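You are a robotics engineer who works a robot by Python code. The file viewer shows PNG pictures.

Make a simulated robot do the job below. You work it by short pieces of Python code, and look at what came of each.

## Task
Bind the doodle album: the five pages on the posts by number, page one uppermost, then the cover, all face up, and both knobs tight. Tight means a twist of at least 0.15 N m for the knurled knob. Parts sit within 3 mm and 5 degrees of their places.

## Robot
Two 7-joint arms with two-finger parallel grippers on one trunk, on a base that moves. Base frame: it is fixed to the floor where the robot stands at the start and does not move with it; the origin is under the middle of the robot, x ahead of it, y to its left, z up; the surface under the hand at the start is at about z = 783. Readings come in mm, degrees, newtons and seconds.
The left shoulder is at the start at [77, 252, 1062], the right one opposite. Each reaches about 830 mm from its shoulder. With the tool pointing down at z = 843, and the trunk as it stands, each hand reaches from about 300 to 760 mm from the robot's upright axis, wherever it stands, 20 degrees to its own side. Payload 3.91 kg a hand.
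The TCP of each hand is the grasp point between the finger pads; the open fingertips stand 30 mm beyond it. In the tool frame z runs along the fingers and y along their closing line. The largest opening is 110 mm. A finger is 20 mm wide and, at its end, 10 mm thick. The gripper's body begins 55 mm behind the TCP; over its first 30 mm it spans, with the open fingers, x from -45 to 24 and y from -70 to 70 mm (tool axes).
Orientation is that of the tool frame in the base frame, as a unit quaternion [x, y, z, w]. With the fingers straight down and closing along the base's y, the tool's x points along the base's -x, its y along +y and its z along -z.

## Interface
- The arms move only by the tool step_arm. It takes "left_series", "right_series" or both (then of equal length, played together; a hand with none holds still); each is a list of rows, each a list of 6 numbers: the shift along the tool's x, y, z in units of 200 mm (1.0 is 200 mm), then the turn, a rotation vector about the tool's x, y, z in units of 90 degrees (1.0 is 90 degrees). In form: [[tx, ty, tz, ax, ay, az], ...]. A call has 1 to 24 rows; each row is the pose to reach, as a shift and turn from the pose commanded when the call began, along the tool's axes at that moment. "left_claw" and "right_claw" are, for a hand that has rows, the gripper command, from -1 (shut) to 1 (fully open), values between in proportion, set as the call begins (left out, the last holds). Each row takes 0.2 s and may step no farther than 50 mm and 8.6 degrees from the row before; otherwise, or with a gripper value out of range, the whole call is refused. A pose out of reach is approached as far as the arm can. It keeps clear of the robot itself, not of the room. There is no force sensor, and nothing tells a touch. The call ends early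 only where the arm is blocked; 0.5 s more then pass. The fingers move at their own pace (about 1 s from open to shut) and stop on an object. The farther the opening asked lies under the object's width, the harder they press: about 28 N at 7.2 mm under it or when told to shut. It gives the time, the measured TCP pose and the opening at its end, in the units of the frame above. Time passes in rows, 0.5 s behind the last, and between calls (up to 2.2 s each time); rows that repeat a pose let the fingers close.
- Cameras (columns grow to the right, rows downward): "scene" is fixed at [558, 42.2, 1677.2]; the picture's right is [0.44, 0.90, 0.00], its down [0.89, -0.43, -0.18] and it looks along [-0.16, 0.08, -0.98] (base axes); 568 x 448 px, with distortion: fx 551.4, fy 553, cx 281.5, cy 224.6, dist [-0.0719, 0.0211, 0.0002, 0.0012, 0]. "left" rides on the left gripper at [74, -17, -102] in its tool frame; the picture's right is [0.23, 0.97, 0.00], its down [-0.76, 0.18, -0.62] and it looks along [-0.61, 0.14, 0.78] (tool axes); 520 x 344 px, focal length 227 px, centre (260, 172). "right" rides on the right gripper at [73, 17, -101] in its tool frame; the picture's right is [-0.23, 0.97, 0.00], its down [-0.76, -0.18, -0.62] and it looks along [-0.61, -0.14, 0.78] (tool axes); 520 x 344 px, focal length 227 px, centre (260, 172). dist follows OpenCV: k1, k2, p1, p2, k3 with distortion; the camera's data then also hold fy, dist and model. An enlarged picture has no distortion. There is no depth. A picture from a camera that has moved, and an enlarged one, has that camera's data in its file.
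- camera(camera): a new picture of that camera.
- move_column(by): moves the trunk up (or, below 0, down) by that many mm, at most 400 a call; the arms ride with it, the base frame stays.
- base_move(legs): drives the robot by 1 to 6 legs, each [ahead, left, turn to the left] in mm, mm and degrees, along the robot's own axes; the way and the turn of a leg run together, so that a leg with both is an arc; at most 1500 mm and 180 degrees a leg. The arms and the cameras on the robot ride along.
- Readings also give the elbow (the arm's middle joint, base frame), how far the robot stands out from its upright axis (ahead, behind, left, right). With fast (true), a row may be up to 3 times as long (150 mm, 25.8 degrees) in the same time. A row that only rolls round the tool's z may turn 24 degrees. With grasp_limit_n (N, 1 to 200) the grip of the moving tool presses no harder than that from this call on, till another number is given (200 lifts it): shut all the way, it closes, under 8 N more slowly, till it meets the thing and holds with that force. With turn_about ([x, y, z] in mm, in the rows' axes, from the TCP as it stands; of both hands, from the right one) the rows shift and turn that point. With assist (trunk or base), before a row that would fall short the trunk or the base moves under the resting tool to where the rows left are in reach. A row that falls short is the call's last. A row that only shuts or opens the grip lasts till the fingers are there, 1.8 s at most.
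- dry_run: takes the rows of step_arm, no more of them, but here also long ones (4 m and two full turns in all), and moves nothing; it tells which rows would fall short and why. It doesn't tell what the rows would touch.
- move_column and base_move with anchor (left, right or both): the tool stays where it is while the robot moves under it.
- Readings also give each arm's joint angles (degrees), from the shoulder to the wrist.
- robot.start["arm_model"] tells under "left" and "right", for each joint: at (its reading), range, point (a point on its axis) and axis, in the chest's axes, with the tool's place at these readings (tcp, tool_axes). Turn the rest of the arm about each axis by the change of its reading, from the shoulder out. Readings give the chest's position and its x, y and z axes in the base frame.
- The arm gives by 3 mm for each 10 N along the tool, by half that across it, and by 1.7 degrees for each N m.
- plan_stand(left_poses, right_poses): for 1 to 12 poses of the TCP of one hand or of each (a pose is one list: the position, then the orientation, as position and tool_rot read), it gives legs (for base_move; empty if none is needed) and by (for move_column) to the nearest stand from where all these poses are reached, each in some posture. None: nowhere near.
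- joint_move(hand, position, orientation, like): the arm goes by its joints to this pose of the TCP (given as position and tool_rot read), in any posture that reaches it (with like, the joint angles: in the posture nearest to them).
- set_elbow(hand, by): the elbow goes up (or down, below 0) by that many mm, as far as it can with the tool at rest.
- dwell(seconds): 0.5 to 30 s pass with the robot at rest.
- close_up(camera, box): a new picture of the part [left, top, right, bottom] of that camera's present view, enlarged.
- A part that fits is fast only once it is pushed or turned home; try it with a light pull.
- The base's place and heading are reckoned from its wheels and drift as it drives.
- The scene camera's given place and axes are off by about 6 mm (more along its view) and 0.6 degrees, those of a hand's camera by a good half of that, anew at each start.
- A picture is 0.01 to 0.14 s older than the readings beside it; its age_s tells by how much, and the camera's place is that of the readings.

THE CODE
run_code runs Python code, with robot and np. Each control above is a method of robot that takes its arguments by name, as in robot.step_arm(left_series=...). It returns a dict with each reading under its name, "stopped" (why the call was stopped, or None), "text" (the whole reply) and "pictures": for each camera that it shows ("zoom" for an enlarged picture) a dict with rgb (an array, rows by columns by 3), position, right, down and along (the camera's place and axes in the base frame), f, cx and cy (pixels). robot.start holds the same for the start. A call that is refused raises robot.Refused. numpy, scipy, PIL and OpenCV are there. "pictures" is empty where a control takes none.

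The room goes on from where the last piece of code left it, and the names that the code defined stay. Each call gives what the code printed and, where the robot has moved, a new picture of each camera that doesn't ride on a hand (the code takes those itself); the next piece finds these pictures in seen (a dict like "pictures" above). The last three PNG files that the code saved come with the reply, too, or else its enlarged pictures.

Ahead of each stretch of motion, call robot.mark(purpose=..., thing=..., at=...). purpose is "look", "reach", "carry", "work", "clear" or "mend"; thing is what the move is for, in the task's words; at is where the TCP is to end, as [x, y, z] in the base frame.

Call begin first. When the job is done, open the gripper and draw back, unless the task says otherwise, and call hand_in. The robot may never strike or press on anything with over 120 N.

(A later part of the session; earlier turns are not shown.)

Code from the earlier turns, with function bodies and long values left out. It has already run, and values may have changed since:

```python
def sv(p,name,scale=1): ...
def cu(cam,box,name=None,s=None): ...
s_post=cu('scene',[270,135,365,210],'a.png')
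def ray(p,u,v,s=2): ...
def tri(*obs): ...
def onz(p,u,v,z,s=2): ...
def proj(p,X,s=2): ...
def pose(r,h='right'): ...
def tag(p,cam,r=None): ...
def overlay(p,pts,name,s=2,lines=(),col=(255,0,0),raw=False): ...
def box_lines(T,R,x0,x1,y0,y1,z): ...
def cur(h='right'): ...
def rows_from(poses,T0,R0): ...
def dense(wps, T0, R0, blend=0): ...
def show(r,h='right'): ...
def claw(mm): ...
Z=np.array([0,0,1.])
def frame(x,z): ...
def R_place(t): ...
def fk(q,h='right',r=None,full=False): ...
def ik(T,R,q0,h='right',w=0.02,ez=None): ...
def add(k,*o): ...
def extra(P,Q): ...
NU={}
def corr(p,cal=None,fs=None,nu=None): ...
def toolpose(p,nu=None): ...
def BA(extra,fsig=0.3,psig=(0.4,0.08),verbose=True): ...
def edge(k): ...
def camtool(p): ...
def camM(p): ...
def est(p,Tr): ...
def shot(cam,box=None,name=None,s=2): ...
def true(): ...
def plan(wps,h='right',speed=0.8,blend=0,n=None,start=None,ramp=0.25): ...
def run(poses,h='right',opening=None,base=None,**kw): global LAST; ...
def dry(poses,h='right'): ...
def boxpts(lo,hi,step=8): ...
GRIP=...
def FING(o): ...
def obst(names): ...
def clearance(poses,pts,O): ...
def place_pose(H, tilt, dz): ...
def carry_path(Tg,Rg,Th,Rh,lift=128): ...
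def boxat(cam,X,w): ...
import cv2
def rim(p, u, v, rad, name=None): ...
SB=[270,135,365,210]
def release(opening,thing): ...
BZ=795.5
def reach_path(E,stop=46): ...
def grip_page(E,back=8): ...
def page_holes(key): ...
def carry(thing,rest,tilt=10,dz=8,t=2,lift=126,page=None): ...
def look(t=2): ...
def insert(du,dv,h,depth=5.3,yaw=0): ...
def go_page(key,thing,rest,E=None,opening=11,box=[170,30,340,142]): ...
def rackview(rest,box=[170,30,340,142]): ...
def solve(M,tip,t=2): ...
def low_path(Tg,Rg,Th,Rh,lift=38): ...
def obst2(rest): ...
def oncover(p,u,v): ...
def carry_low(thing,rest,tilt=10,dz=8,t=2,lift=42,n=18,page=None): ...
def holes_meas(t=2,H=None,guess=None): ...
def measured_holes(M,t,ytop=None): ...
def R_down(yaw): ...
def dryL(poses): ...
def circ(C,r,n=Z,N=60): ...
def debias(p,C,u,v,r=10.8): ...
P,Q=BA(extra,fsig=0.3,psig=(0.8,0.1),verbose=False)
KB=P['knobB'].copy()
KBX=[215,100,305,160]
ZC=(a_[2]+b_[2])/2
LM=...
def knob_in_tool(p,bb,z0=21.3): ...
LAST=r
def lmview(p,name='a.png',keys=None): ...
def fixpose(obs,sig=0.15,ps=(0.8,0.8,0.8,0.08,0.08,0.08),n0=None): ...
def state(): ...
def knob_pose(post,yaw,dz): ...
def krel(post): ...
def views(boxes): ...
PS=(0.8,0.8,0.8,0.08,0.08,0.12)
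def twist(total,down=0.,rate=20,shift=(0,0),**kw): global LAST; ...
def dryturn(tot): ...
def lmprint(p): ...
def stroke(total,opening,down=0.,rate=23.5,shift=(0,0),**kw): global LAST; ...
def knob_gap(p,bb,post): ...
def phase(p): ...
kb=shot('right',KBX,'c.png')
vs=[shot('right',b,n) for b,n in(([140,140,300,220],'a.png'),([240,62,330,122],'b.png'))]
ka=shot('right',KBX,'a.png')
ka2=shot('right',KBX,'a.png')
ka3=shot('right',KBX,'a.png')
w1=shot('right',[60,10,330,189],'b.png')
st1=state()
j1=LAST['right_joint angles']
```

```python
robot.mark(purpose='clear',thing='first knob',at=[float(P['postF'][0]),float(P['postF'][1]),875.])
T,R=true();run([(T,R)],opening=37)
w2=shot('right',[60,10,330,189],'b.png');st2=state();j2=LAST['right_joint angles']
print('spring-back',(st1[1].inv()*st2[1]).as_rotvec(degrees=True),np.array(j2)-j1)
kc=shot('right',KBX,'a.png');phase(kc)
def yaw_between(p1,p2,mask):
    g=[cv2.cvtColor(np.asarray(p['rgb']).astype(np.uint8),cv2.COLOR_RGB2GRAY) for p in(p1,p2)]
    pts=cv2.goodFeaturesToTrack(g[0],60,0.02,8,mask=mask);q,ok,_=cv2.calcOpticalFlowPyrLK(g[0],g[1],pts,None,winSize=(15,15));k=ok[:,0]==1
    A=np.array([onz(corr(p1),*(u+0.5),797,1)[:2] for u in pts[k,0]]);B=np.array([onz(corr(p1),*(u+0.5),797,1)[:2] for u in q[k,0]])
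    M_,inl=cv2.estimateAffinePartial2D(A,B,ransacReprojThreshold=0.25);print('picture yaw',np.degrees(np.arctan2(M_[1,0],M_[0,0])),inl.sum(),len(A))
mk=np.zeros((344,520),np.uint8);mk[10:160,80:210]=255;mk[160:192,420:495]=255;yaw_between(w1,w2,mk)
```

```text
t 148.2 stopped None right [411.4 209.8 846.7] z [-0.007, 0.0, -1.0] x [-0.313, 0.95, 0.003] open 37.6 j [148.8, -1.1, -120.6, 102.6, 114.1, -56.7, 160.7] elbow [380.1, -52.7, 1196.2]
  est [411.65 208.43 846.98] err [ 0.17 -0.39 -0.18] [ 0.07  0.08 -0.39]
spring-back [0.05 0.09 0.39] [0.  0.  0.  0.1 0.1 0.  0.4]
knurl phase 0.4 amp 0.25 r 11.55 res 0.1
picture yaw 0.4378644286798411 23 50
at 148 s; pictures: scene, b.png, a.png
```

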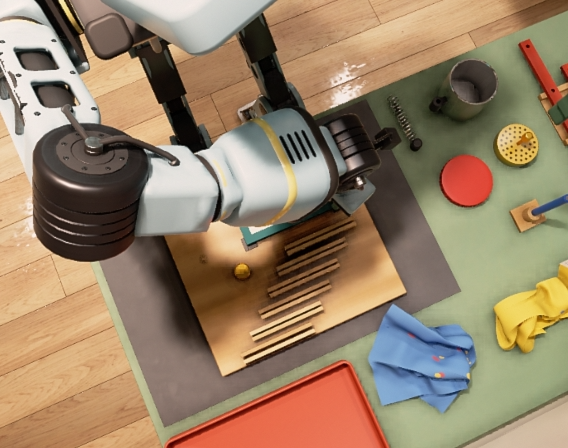

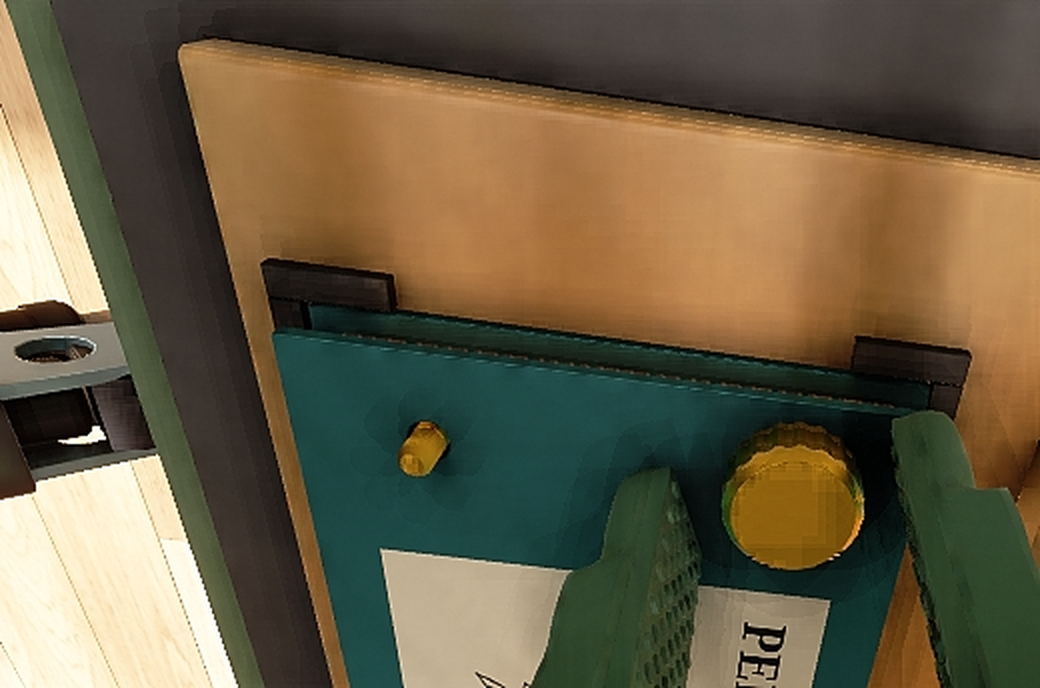

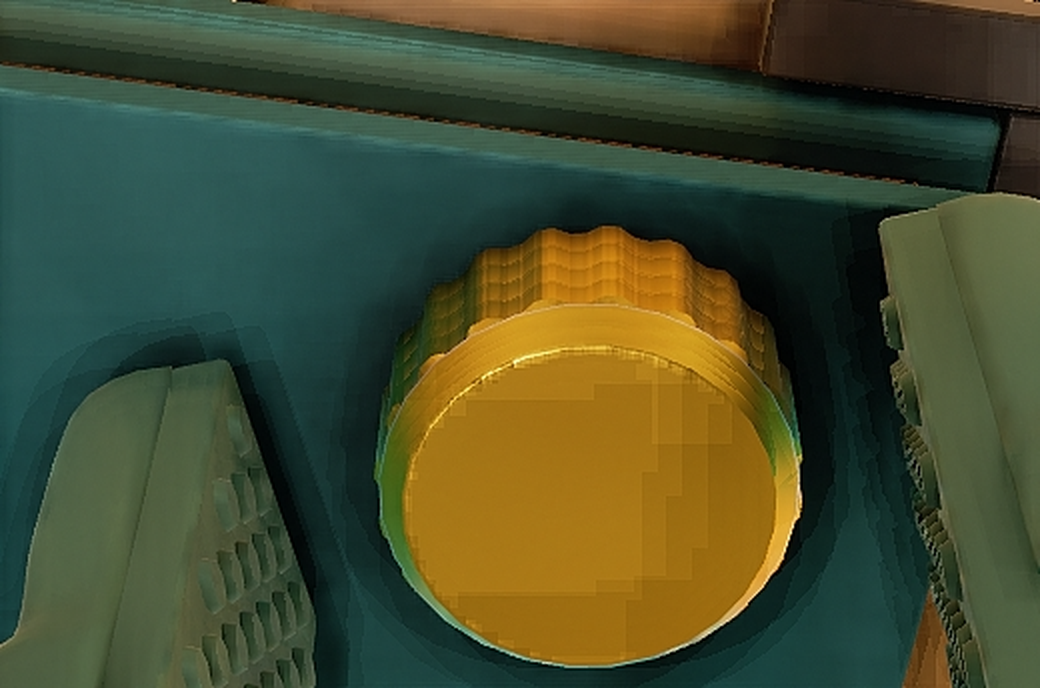

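```python
def yaw_of(R):
    x=R.apply([1,0,0]);return (180-np.degrees(np.arctan2(x[1],x[0])))%360
def yawpath(pts,y0,y1,n,ramp=0.1):
    # position along a rounded polyline, yaw at an even pace
    T,R=true();pos=plan([(p,R) for p in pts],n=n,blend=0.3,ramp=0.25)
    t=np.linspace(0,1,401);v=np.minimum(1,np.minimum(t,1-t)/ramp+0.02);S=np.r_[0,np.cumsum((v[1:]+v[:-1])/2)];S/=S[-1]
    return [(pos[i][0],R_down(y0+(y1-y0)*np.interp((i+1)/n,t,S))) for i in range(n)]
DRIFT=np.array([0.15,-1.55,-0.4,0,0,-0.2])
T,R=true();y0=yaw_of(R)+360;print(y0)
YB=254
path=yawpath([T+Z*30,np.r_[KB[:2]+[-8,25],872],np.r_[KB[:2],866],np.r_[KB[:2],851]],y0,YB,24,ramp=0.1)
O=obst2([]);O.pop('knobA');O['album']=(np.array([315.3,63.2,BZ]),np.zeros(3),np.array([115,165,17.5]));O['guide']=(np.array([415,53,BZ]),np.zeros(3),np.array([22,22,3.5]))
for k in('postF',):O[k]=(P[k],np.array([-9,-9,-10]),np.array([9,9,3]))
print(sorted(clearance(path+[(np.r_[KB[:2],828.],R_down(YB))],np.vstack([GRIP,FING(37)]),O).items(),key=lambda x:x[1])[:6])
print(max(np.degrees((path[i][1].inv()*path[i+1][1]).magnitude()) for i in range(len(path)-1)))
rows=rows_from(path,T,R);print(np.array(rows)[-3:])
dry(path)
```

```text
431.9773598975871
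[('board', (1.5, 24)), ('knobB', (3.4, 24)), ('album', (4.3, 0)), ('postF', (6.2, 2)), ('table', (12.0, 24)), ('guide', (15.1, 24))]
8.203687514869374
[[-0.91 -0.03 -0.05  0.   -0.01 -1.9 ]
 [-0.91 -0.03 -0.03  0.   -0.01 -1.96]
 [-0.91 -0.03 -0.02  0.   -0.01 -1.98]]
every row is in reach
at 148 s; pictures: scene
```

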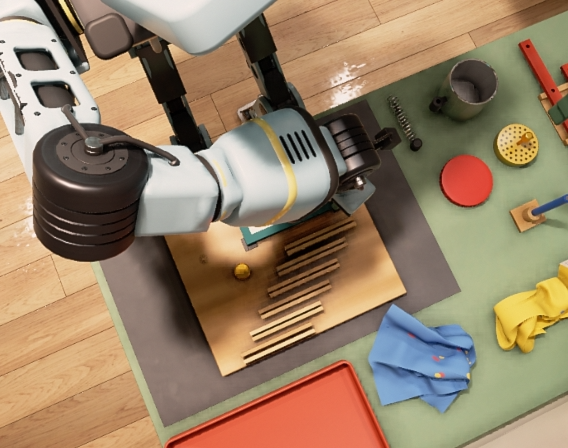

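```python
print([(p[0]-T).round(1).tolist() for p in path[:9]])
assert all(np.linalg.norm((p[0]-T)[:2])<1.5 or p[0][2]-T[2]>17 for p in path[:9])
robot.mark(purpose='reach',thing='second knob',at=[float(KB[0]),float(KB[1]),828.3])
run(path)
n1=shot('right',name='a.png');lmprint(n1)
n1a=shot('right',KBX,'b.png');uv=proj(corr(n1a),circ(KB,10.9,N=200));print(uv.min(0),uv.max(0));print(proj(corr(n1),P['peg']),proj(corr(n1),P['peg2']))
```

```text
[[0.0, 0.0, 1.3], [0.0, 0.0, 4.7], [0.0, 0.0, 10.1], [0.1, -0.3, 17.4], [0.8, -2.9, 24.2], [2.7, -9.5, 28.8], [5.9, -20.7, 29.3], [9.3, -32.7, 28.9], [12.8, -44.7, 28.5]]
t 153.4 stopped None right [462.8  35.5 850.7] z [-0.002, -0.003, -1.0] x [0.284, -0.959, 0.002] open 37.6 j [138.8, 32.9, -112.8, 112.9, 97.7, -72.5, -30.5] elbow [363.1, -239.5, 1129.6]
  est [463.26  33.54 850.49] err [ 0.78  0.15 -0.51] [-0.28  0.11  0.4 ]
{'lNL': [737.0, 510.0], 'lFL': [583.0, 500.0], 'lNR': [836.0, 366.0], 'lFR': [631.0, 351.0], 'cNL': [730.0, 547.0], 'cFL': [551.0, 537.0], 'mid': [713.0, 445.0], 'postN': [706.0, 548.0], 'postF': [597.0, 542.0], 't1': [689.0, 479.0], 't2': [730.0, 476.0], 'gFLo': [539.0, 521.0], 'gNLo': [727.0, 532.0], 'gFL2': [571.0, 523.0], 'gNL2': [696.0, 528.0], 't3': [664.0, 469.0]}
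[423.91 161.48] [757.91 464.68]
[680.35 124.89] [885.88 145.78]
at 153 s; pictures: scene, a.png, b.png
```

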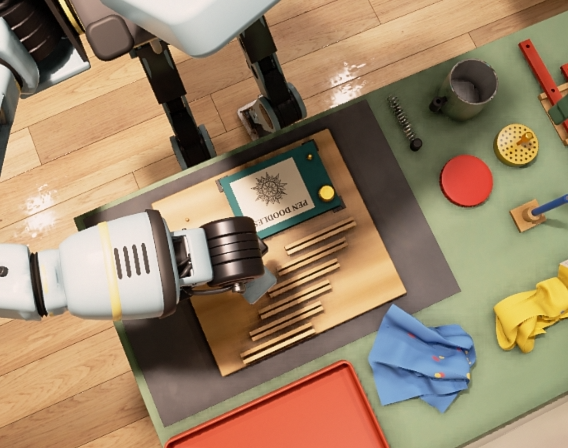

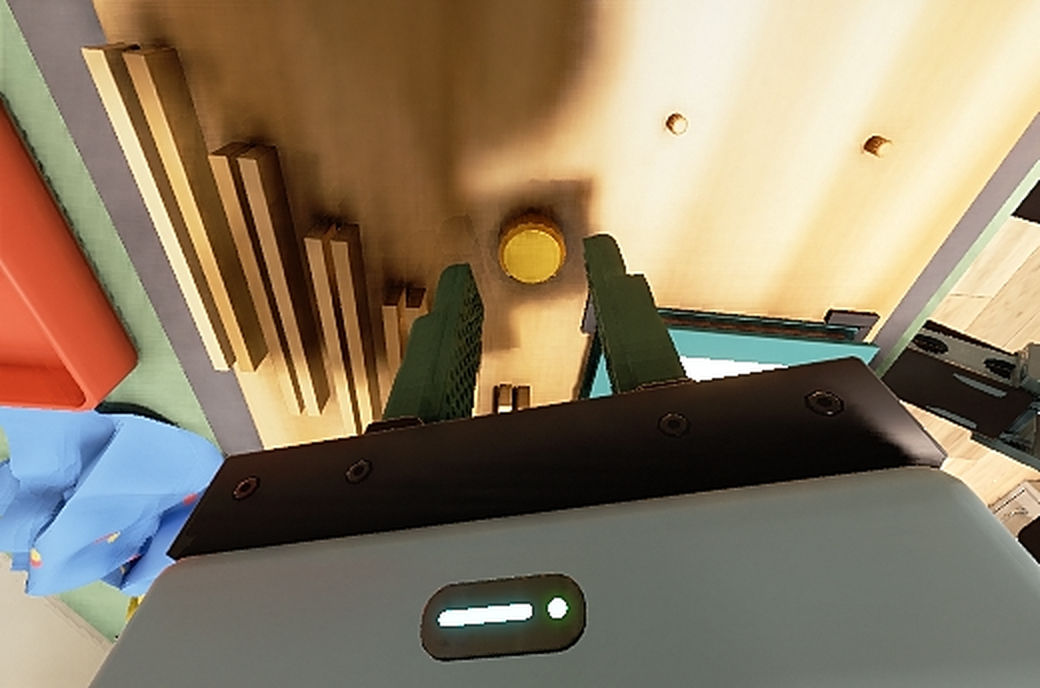

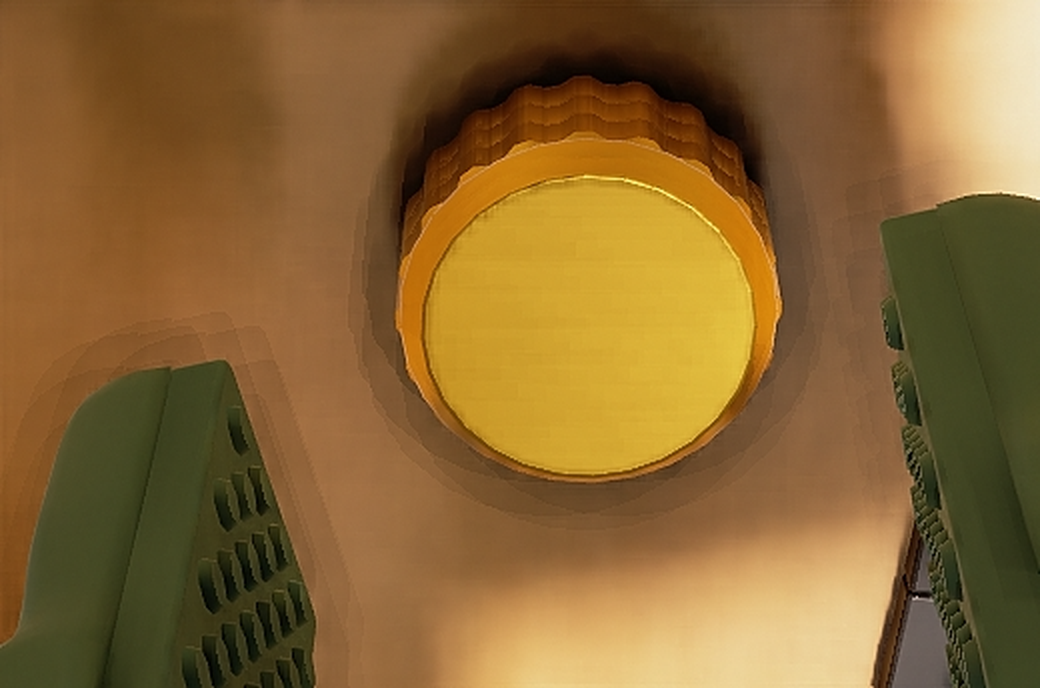

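```python
sd1=shot('scene',SB,'a.png');sd2=shot('scene',[212,160,307,235],'b.png');n1b=shot('right',[325,30,455,116],'c.png');print(proj(corr(n1b),P['peg']),proj(corr(n1b),P['peg2']))
```

```text
[121.41 259.55] [943.51 343.12]
at 153 s; pictures: a.png, b.png, c.png
```

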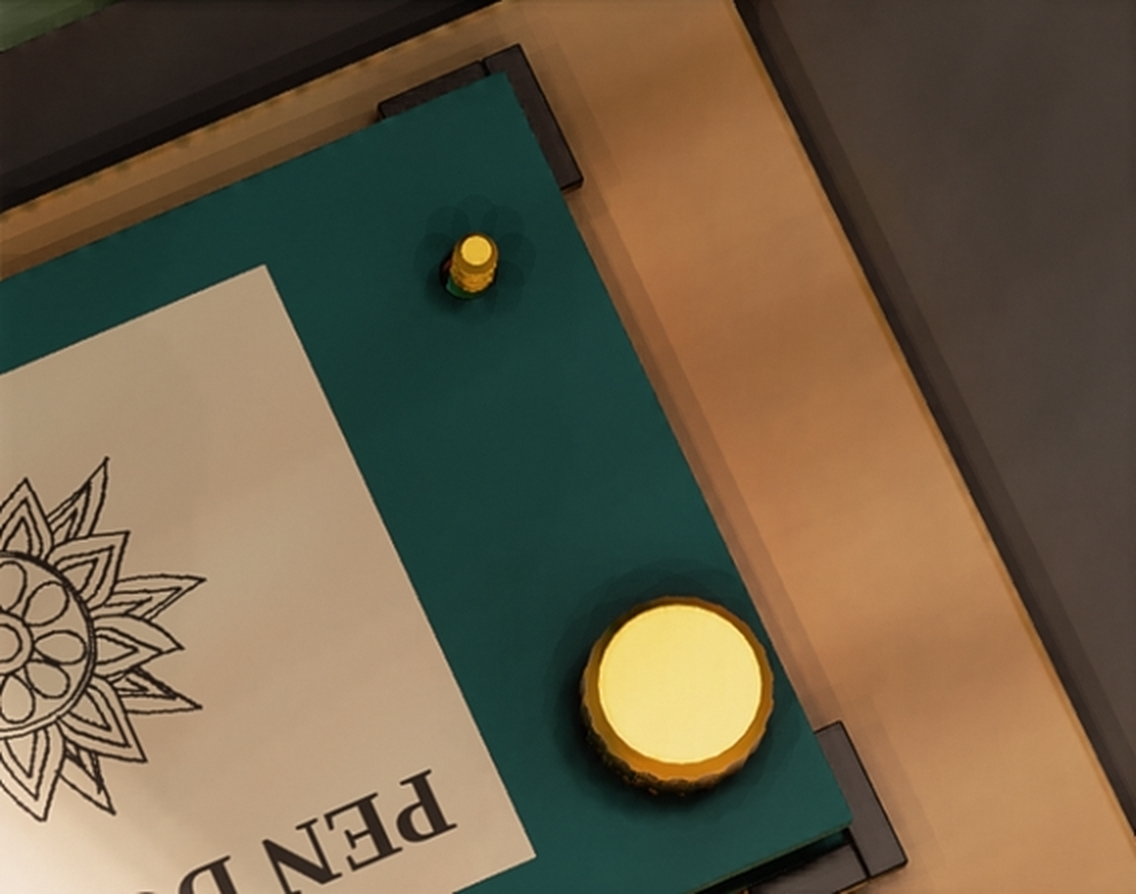

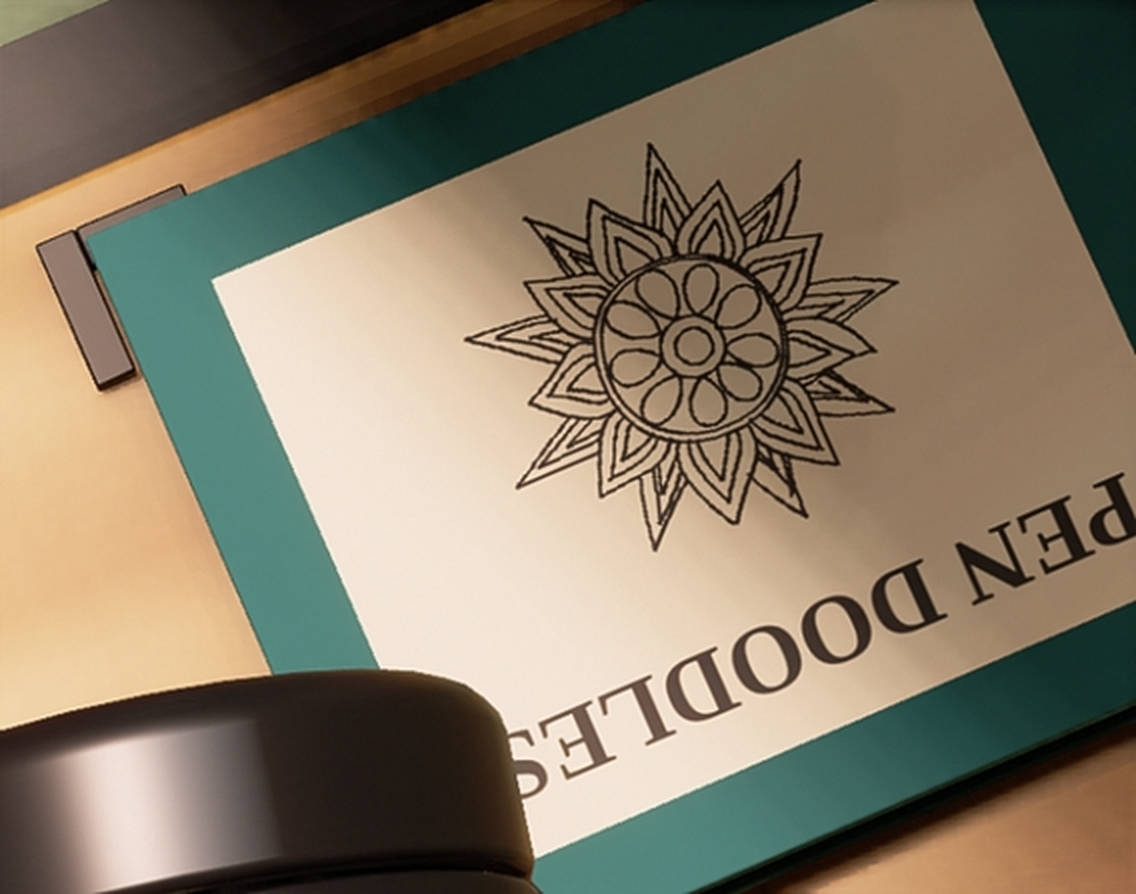

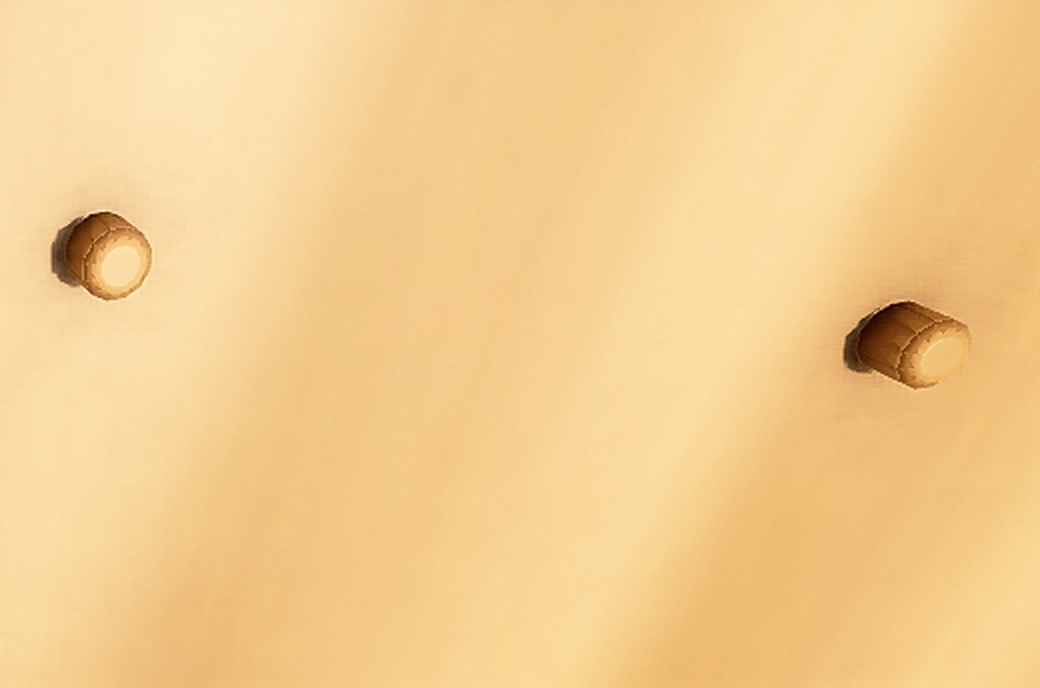

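```python
zp=P['postN'][2];sh=onz(corr(sd1),476,250,zp)-onz(corr(s_post),472,248,zp);print(sh);P['postN']=P['postN']+sh;LM['postN']=P['postN']
for k,(pp,uv) in {'lNL':(sd1,(266,264)),'lFL':(sd1,(536,857)),'cNL':(sd1,(505,73)),'cFL':(sd1,(851,822)),'lNR':(sd2,(213,279)),'mid':(sd2,(694,346)),'t1':(sd2,(898,281)),'t2':(sd2,(800,160)),'t3':(sd2,(893,410))}.items():
    X=onz(corr(pp),*uv,ZC);print(k,X-LM[k]);LM[k]=X
LM.pop('lFR');LM.pop('postF');LM['knobF']=onz(corr(sd1),680,683,824.7);print(LM['knobF'],P['postF'])
fixpose([(*debias(n1a,KB,(423+756)/2,(175+475)/2,10.9),KB),(n1b,120,266,P['peg']),(n1b,943,355,P['peg2'])],ps=(1,1,1,0.08,0.08,0.15))
T,R=true();print(R.inv().apply(KB-T))
run(plan([(np.r_[KB[:2],828.3],R_down(YB))],n=4))
n2=shot('right',KBX,'a.png');n2b=shot('right',[330,20,490,126],'b.png');print(proj(corr(n2b),P['peg']),proj(corr(n2b),P['peg2']))
```

```text
[0.49 0.36 0.  ]
lNL [0.43 0.55 0.  ]
lFL [0.18 0.06 0.  ]
cNL [0.87 0.48 0.  ]
cFL [ 0.37 -0.19  0.  ]
lNR [-0.46  0.96  0.  ]
mid [-0.07  0.49  0.  ]
t1 [0.24 0.49 0.  ]
t2 [0.11 0.55 0.  ]
t3 [0.12 0.24 0.  ]
[411.73 208.12 824.7 ] [411.57 208.32 822.6 ]
size [334.  303.2] bias [ 0.13 -6.  ]
fix [ 0.02 -2.06 -0.98 -0.   -0.01 -0.11] res [-0.05 -0.04  0.07  0.28 -0.02 -0.12] true [463.13  33.02 849.91]
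[-0.72  0.39 42.96]
t 154.6 stopped None right [462.4  36.5 829.3] z [0.002, 0.003, -1.0] x [0.276, -0.961, -0.002] open 37.6 j [136.4, 32.8, -113.8, 112.9, 94.8, -70.5, -29.1] elbow [366.4, -239.9, 1117.4]
  est [462.79  34.5  828.84] err [0.3  1.11 0.54] [ 0.27  0.01 -0.25]
[131.43 313.7 ] [896.44 380.72]
at 155 s; pictures: scene, a.png, b.png
```

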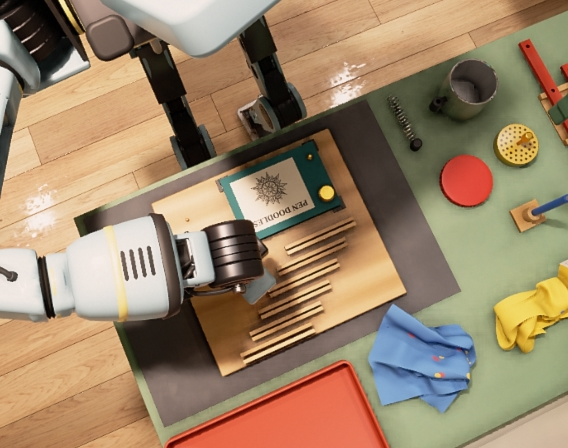

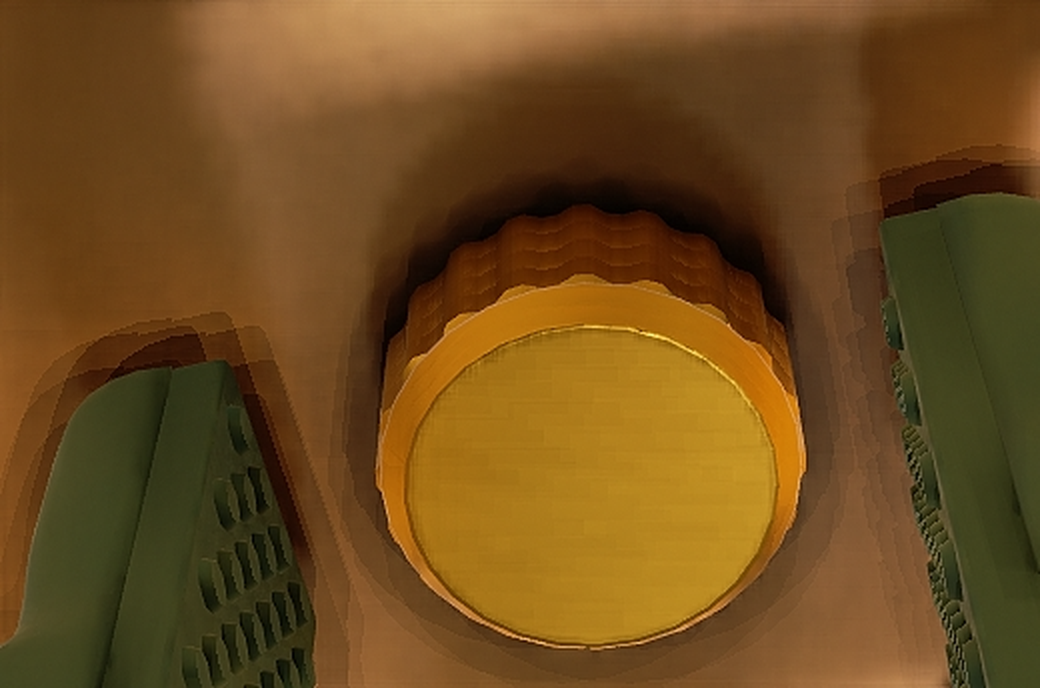

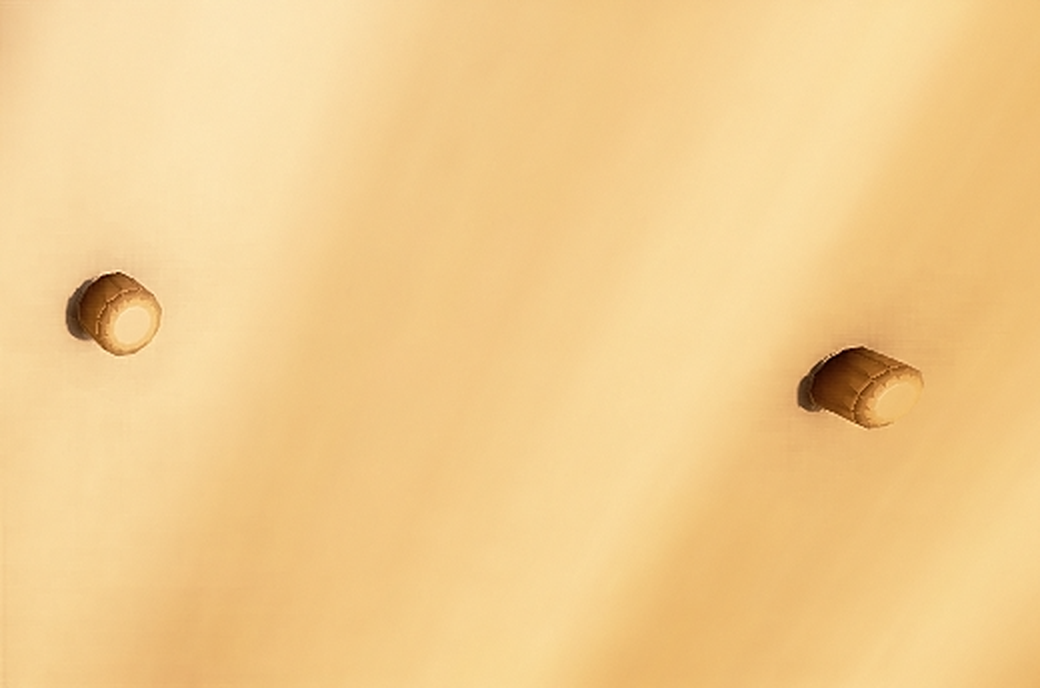

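```python
fixpose([(*debias(n2,KB,(405+778)/2,(324+645)/2,10.9),KB),(n2b,132,324,P['peg']),(n2b,896,400,P['peg2'])],ps=(1,1,1,0.08,0.08,0.15))
T,R=true();kz=R.inv().apply(KB-T);print('knob in tool',kz);nfix=NU[LAST['time']].copy()
run([(T,R)],opening=0,grasp_limit_n=20);NU[LAST['time']]=nfix
n3=shot('right',KBX,'a.png')
```

```text
size [373.18 323.44] bias [ 0.19 -7.24]
fix [ 0.12 -2.37 -1.18 -0.   -0.02  0.04] res [-0.05 -0.03  0.08  0.44 -0.02 -0.17] true [462.75  33.68 828.05]
knob in tool [ 0.3   0.37 21.11]
t 155.6 stopped None right [462.3  36.3 829.6] z [0.002, 0.003, -1.0] x [0.276, -0.961, -0.002] open 24.1 j [136.4, 32.8, -113.8, 112.9, 94.8, -70.5, -29.0] elbow [366.4, -239.9, 1117.4]
  est [462.67  34.3  829.13] err [-0.09  0.62  1.08] [-0.   -0.01 -0.24]
at 156 s; pictures: scene, a.png
```

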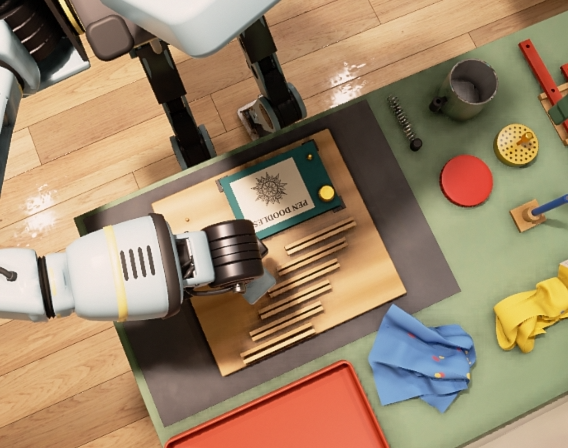

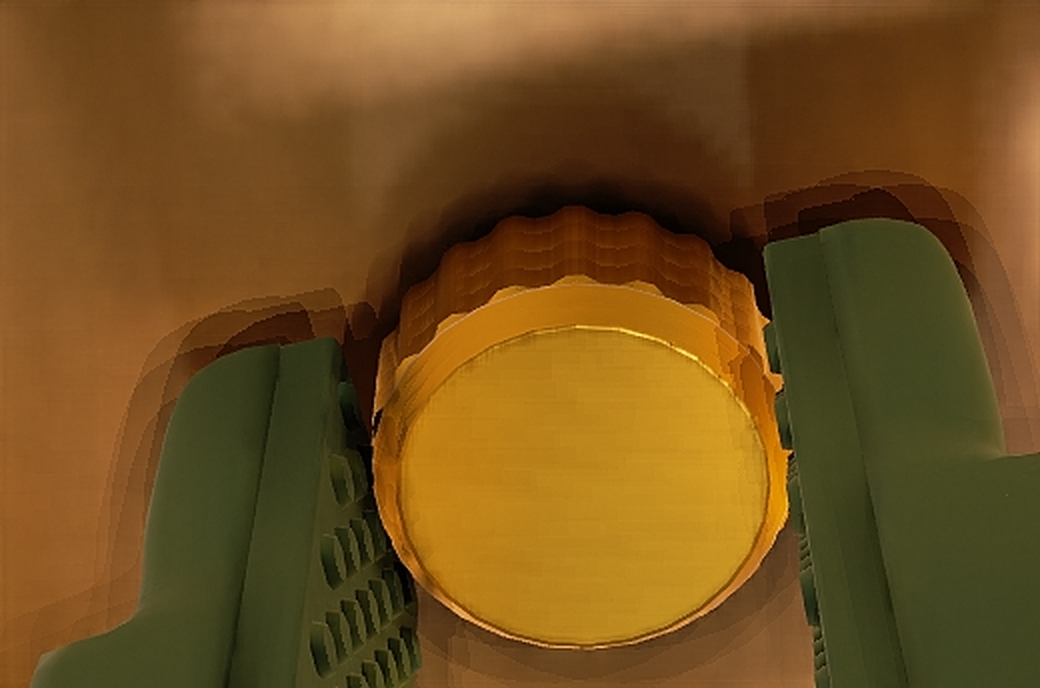

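```python
KT=knob_in_tool(n3,[396,325,770,646],z0=21.2);KBOT=KT+np.array([0,0,11.45])
YAW=102;Th,Rh=knob_pose('postN',YAW,6)
T,R=true();path=yawpath([T+Z*48,Th+Z*18,Th],yaw_of(R),YAW,22,ramp=0.12)
O=obst2([]);O.pop('knobA');O.pop('knobB');O['album']=(np.array([315.3,63.2,BZ]),np.zeros(3),np.array([115,165,17.5]));O['postF']=(P['postF'],np.array([-13,-13,-10]),np.array([13,13,3]))
print(sorted(clearance(path[2:],np.vstack([GRIP,FING(24),boxpts((-12,-12,21),(12,12,33),4)]),O).items(),key=lambda x:x[1])[:6])
print(max(np.degrees((path[i][1].inv()*path[i+1][1]).magnitude()) for i in range(len(path)-1)))
rows=rows_from(path[1::3]+[path[-1]],T,R)
Tl=Th-Z*14
for a in np.linspace(0,320,9):
    rv=(R.inv()*R_down(YAW+a)).as_rotvec(degrees=True)/90;rows.append(list(map(float,np.r_[R.inv().apply(Tl-T)/200,rv])))
print(robot.dry_run(right_series=rows)['text'])
```

```text
knob top in tool [ 0.25 -0.09 21.2 ] [ 0.26 -0.32 -0.26  0.35  0.01]
[('postN', (5.7, 19)), ('board', (14.5, 0)), ('album', (15.2, 19)), ('railp0', (24.4, 0)), ('table', (25.0, 0)), ('postF', (28.7, 19))]
7.809851813636087
every row is in reach
at 156 s; pictures: scene
```

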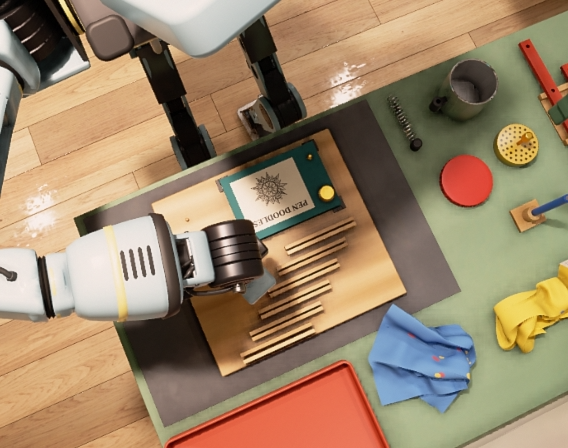

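```python
robot.mark(purpose='carry',thing='second knob',at=[float(P['postN'][0]),float(P['postN'][1]),850.])
run(path);print(LAST['text'].split('right_elbow')[1][:120])
n4=shot('right');lmview(n4,'a.png')
vs=[shot('right',b,n) for b,n in(([190,65,290,131],'b.png'),([300,85,420,165],'c.png'))]
for p in vs: lmprint(p)
```

```text
t 160.3 stopped None right [344.8 214.2 862.7] z [0.002, 0.001, -1.0] x [0.214, 0.977, 0.002] open 24.1 j [133.0, 4.5, -100.2, 113.5, 96.1, -77.4, -150.3] elbow [405.6, -79.4, 1114.7]
  est [346.31 213.07 861.95] err [0.35 2.08 0.7 ] [-0.06 -0.17 -0.49]
: [405.6, -79.4, 1114.7]
right joints allow a turn about the tool's z of: [330.0, -20.0]
trunk travel left (down, up): [
lNL [526.6 313. ]
lFL [747.5 236.5]
lNR [601.2 461.7]
cNL [456.5 240.6]
cFL [775.2 112.3]
mid [637.2 376.6]
postN [531.4 265.2]
t1 [627.2 329.8]
t2 [585.7 352.8]
gFLo [774.3  72.1]
gNLo [437.2 216.9]
gFL2 [708.3 100.5]
gNL2 [485.1 195.5]
t3 [667.7 331.6]
knobF [716.2 199.4]
{'cNL': [398.0, 576.0], 'gNLo': [297.0, 453.0], 'gNL2': [546.0, 341.0]}
{'lFL': [638.0, 286.0], 't1': [121.0, 687.0], 'knobF': [504.0, 126.0]}
at 160 s; pictures: scene, a.png, b.png, c.png
```

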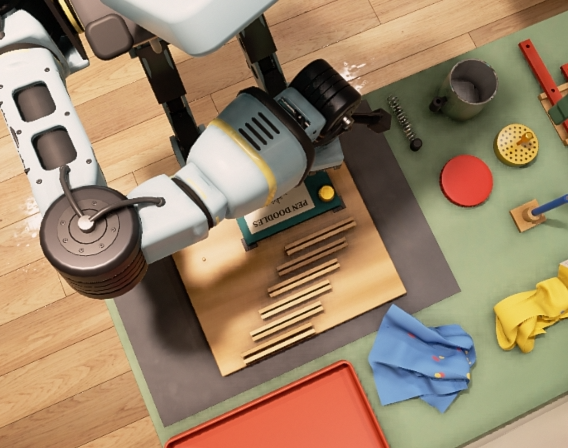

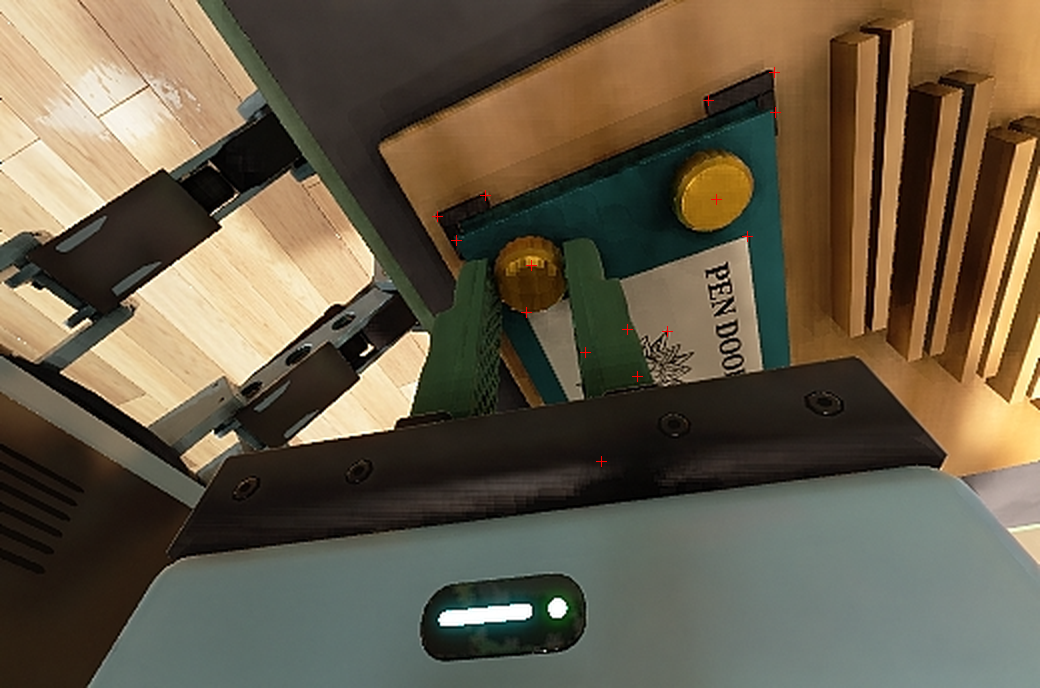

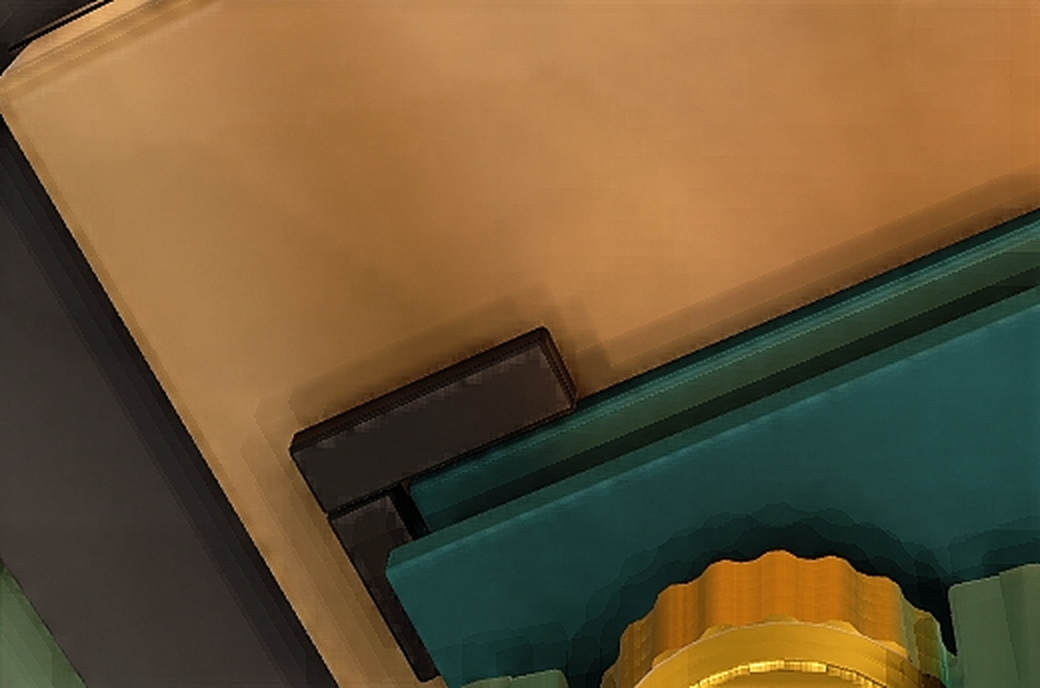

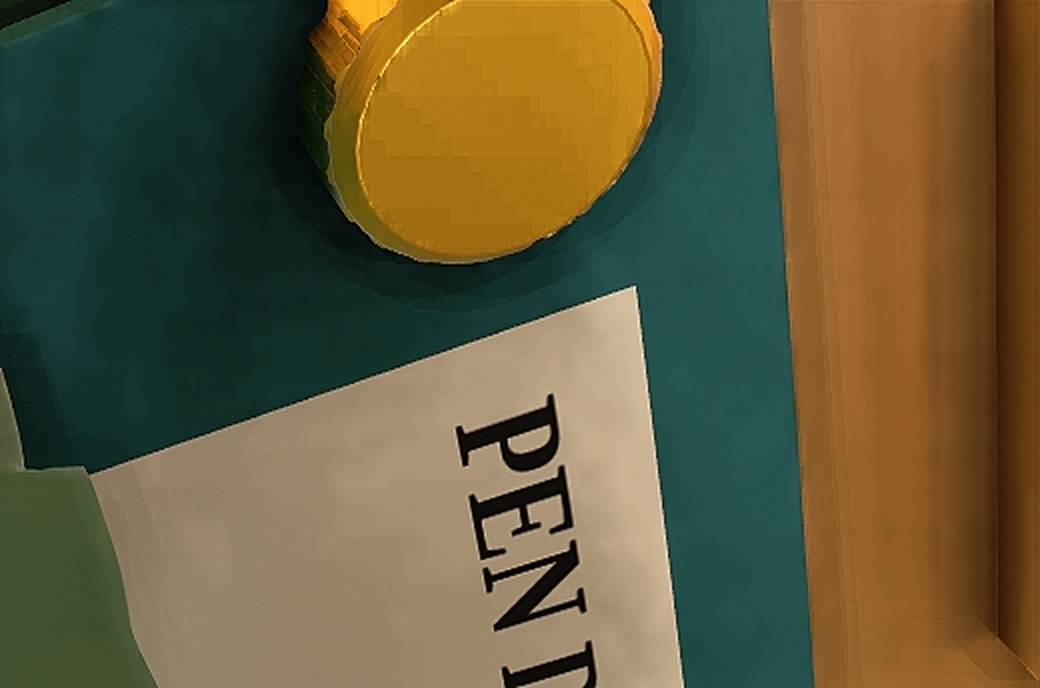

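```python
vs+=[shot('right',b,n) for b,n in(([315,30,425,125],'a.png'),([215,115,305,175],'b.png'))]
for p in vs[2:]: lmprint(p)
uv=proj(corr(vs[2]),circ(LM['knobF'],10.9,N=200));print(uv.min(0),uv.max(0))
```

```text
{'lFL': [547.0, 639.0], 'cFL': [648.0, 189.0], 'gFLo': [644.0, 44.0], 'gFL2': [405.0, 147.0], 'knobF': [434.0, 505.0]}
{'lNL': [558.0, 476.0], 'cNL': [156.0, 61.0], 'postN': [586.0, 202.0]}
[311.78 381.88] [559.26 616.73]
at 160 s; pictures: a.png, b.png
```

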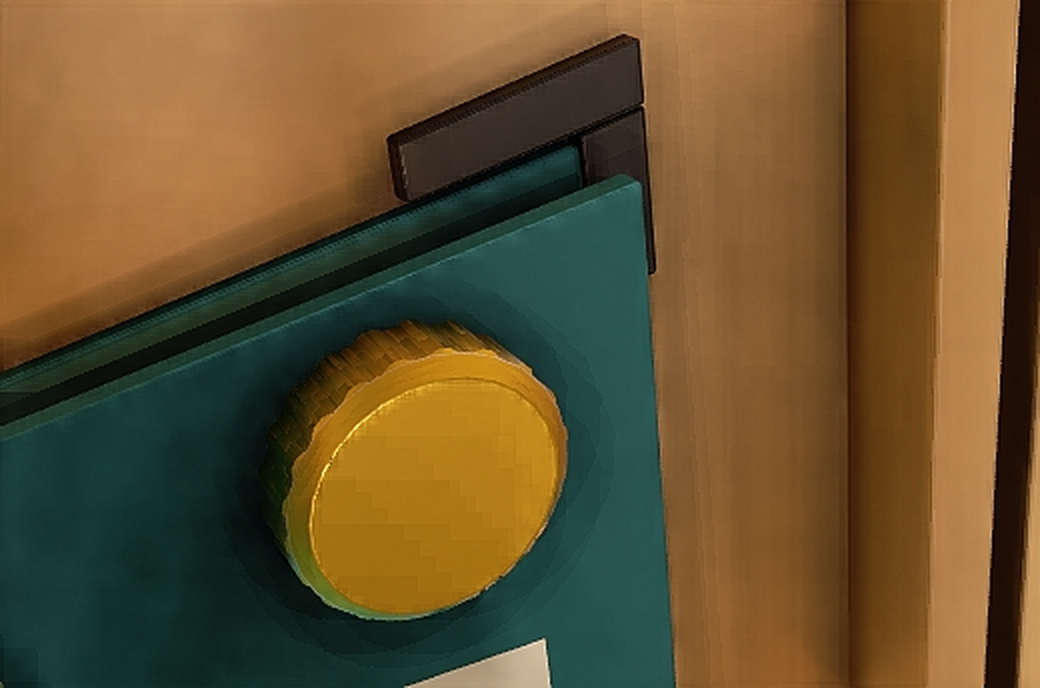

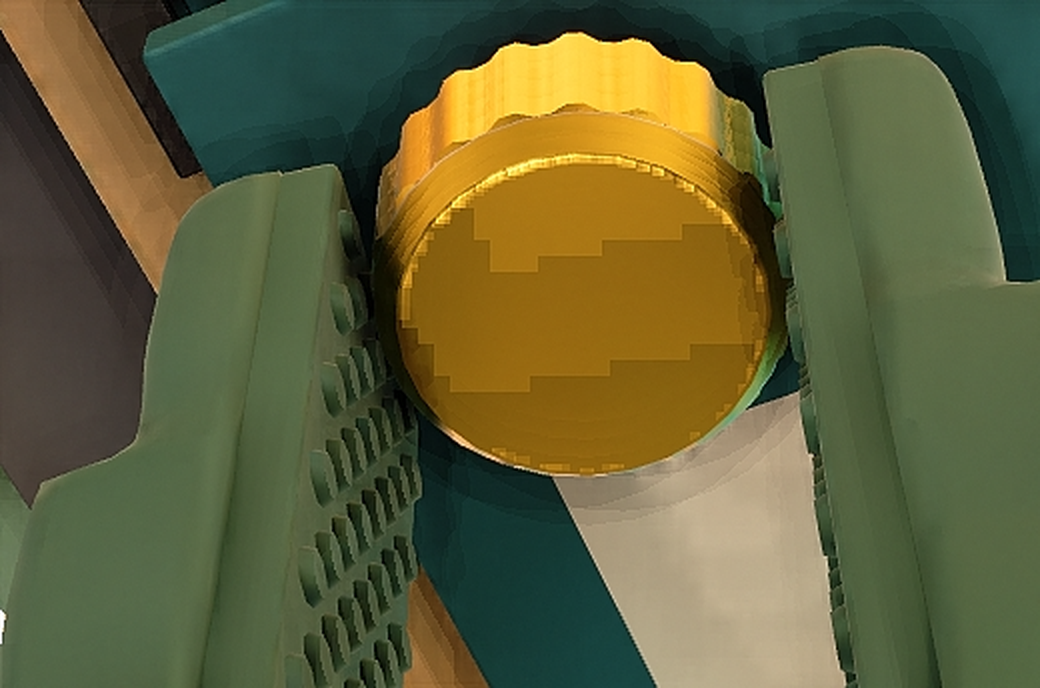

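```python
fixpose([(vs[0],386,571,LM['cNL']),(vs[0],290,452,LM['gNLo']),(vs[1],636,285,LM['lFL']),(vs[2],640,183,LM['cFL']),(vs[2],640,41,LM['gFLo']),(vs[2],398,145,LM['gFL2']),(*debias(vs[2],LM['knobF'],(310+557)/2,(378+614)/2,10.9),LM['knobF'])],ps=PS)
d=krel('postN')
print('first knob top',tri((corr(sd1),680,683),(corr(vs[2]),*debias(vs[2],LM['knobF'],(310+557)/2,(378+614)/2,10.9)[1:])))
```

```text
size [247.48 234.85] bias [ 1.46 -5.29]
fix [ 0.55 -2.06 -0.61  0.04 -0.02 -0.23] res [ 0.22  0.21 -0.06 -0.07 -0.22 -0.12  0.29  0.33 -0.06 -0.07  0.23 -0.14 -0.28  0.09] true [346.71 212.56 861.75]
knob bottom rel [0.85 1.57 6.5 ] tilt [ 0.18 -0.01]
size [247.9  235.66] bias [ 1.46 -5.32]
first knob top (array([411.85, 208.14, 824.89]), array([0.1, 0.1]))
at 160 s; pictures: none, as the robot has not moved
```

```python
DRIFT=np.array([0.3,-1.8,-0.5,0,0,-0.2])
run([knob_pose('postN',YAW,z) for z in(5.5,3.8,1.8,0,-1.8,-3.0)])
vs=[shot('right',b,n) for b,n in(([190,75,290,141],'a.png'),([315,30,435,130],'b.png'))]
for p in vs: lmprint(p)
uv=proj(corr(vs[1]),circ(LM['knobF'],10.9,N=200));print(uv.min(0),uv.max(0));shot('right',KBX,'c.png');krel('postN')
```

```text
t 161.7 stopped None right [344.6 211.7 852.7] z [0.003, -0.0, -1.0] x [0.204, 0.979, 0.0] open 24.1 j [132.0, 4.6, -101.1, 113.8, 94.7, -76.8, -150.4] elbow [406.7, -80.3, 1109.5]
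  est [346.04 210.6  852.47] err [ 0.07 -0.39  0.22] [-0.05 -0.21 -0.06]
{'cNL': [367.0, 498.0], 'postN': [778.0, 637.0], 'gNLo': [264.0, 366.0], 'gNL2': [526.0, 252.0]}
{'lFL': [544.0, 631.0], 'cFL': [656.0, 182.0], 'gFLo': [651.0, 35.0], 'gFL2': [409.0, 137.0], 'knobF': [437.0, 498.0]}
[313.99 374.45] [564.16 609.41]
knob bottom rel [ 0.19 -0.42 -2.78] tilt [ 0.21 -0.05]
at 162 s; pictures: scene, a.png, b.png, c.png
```

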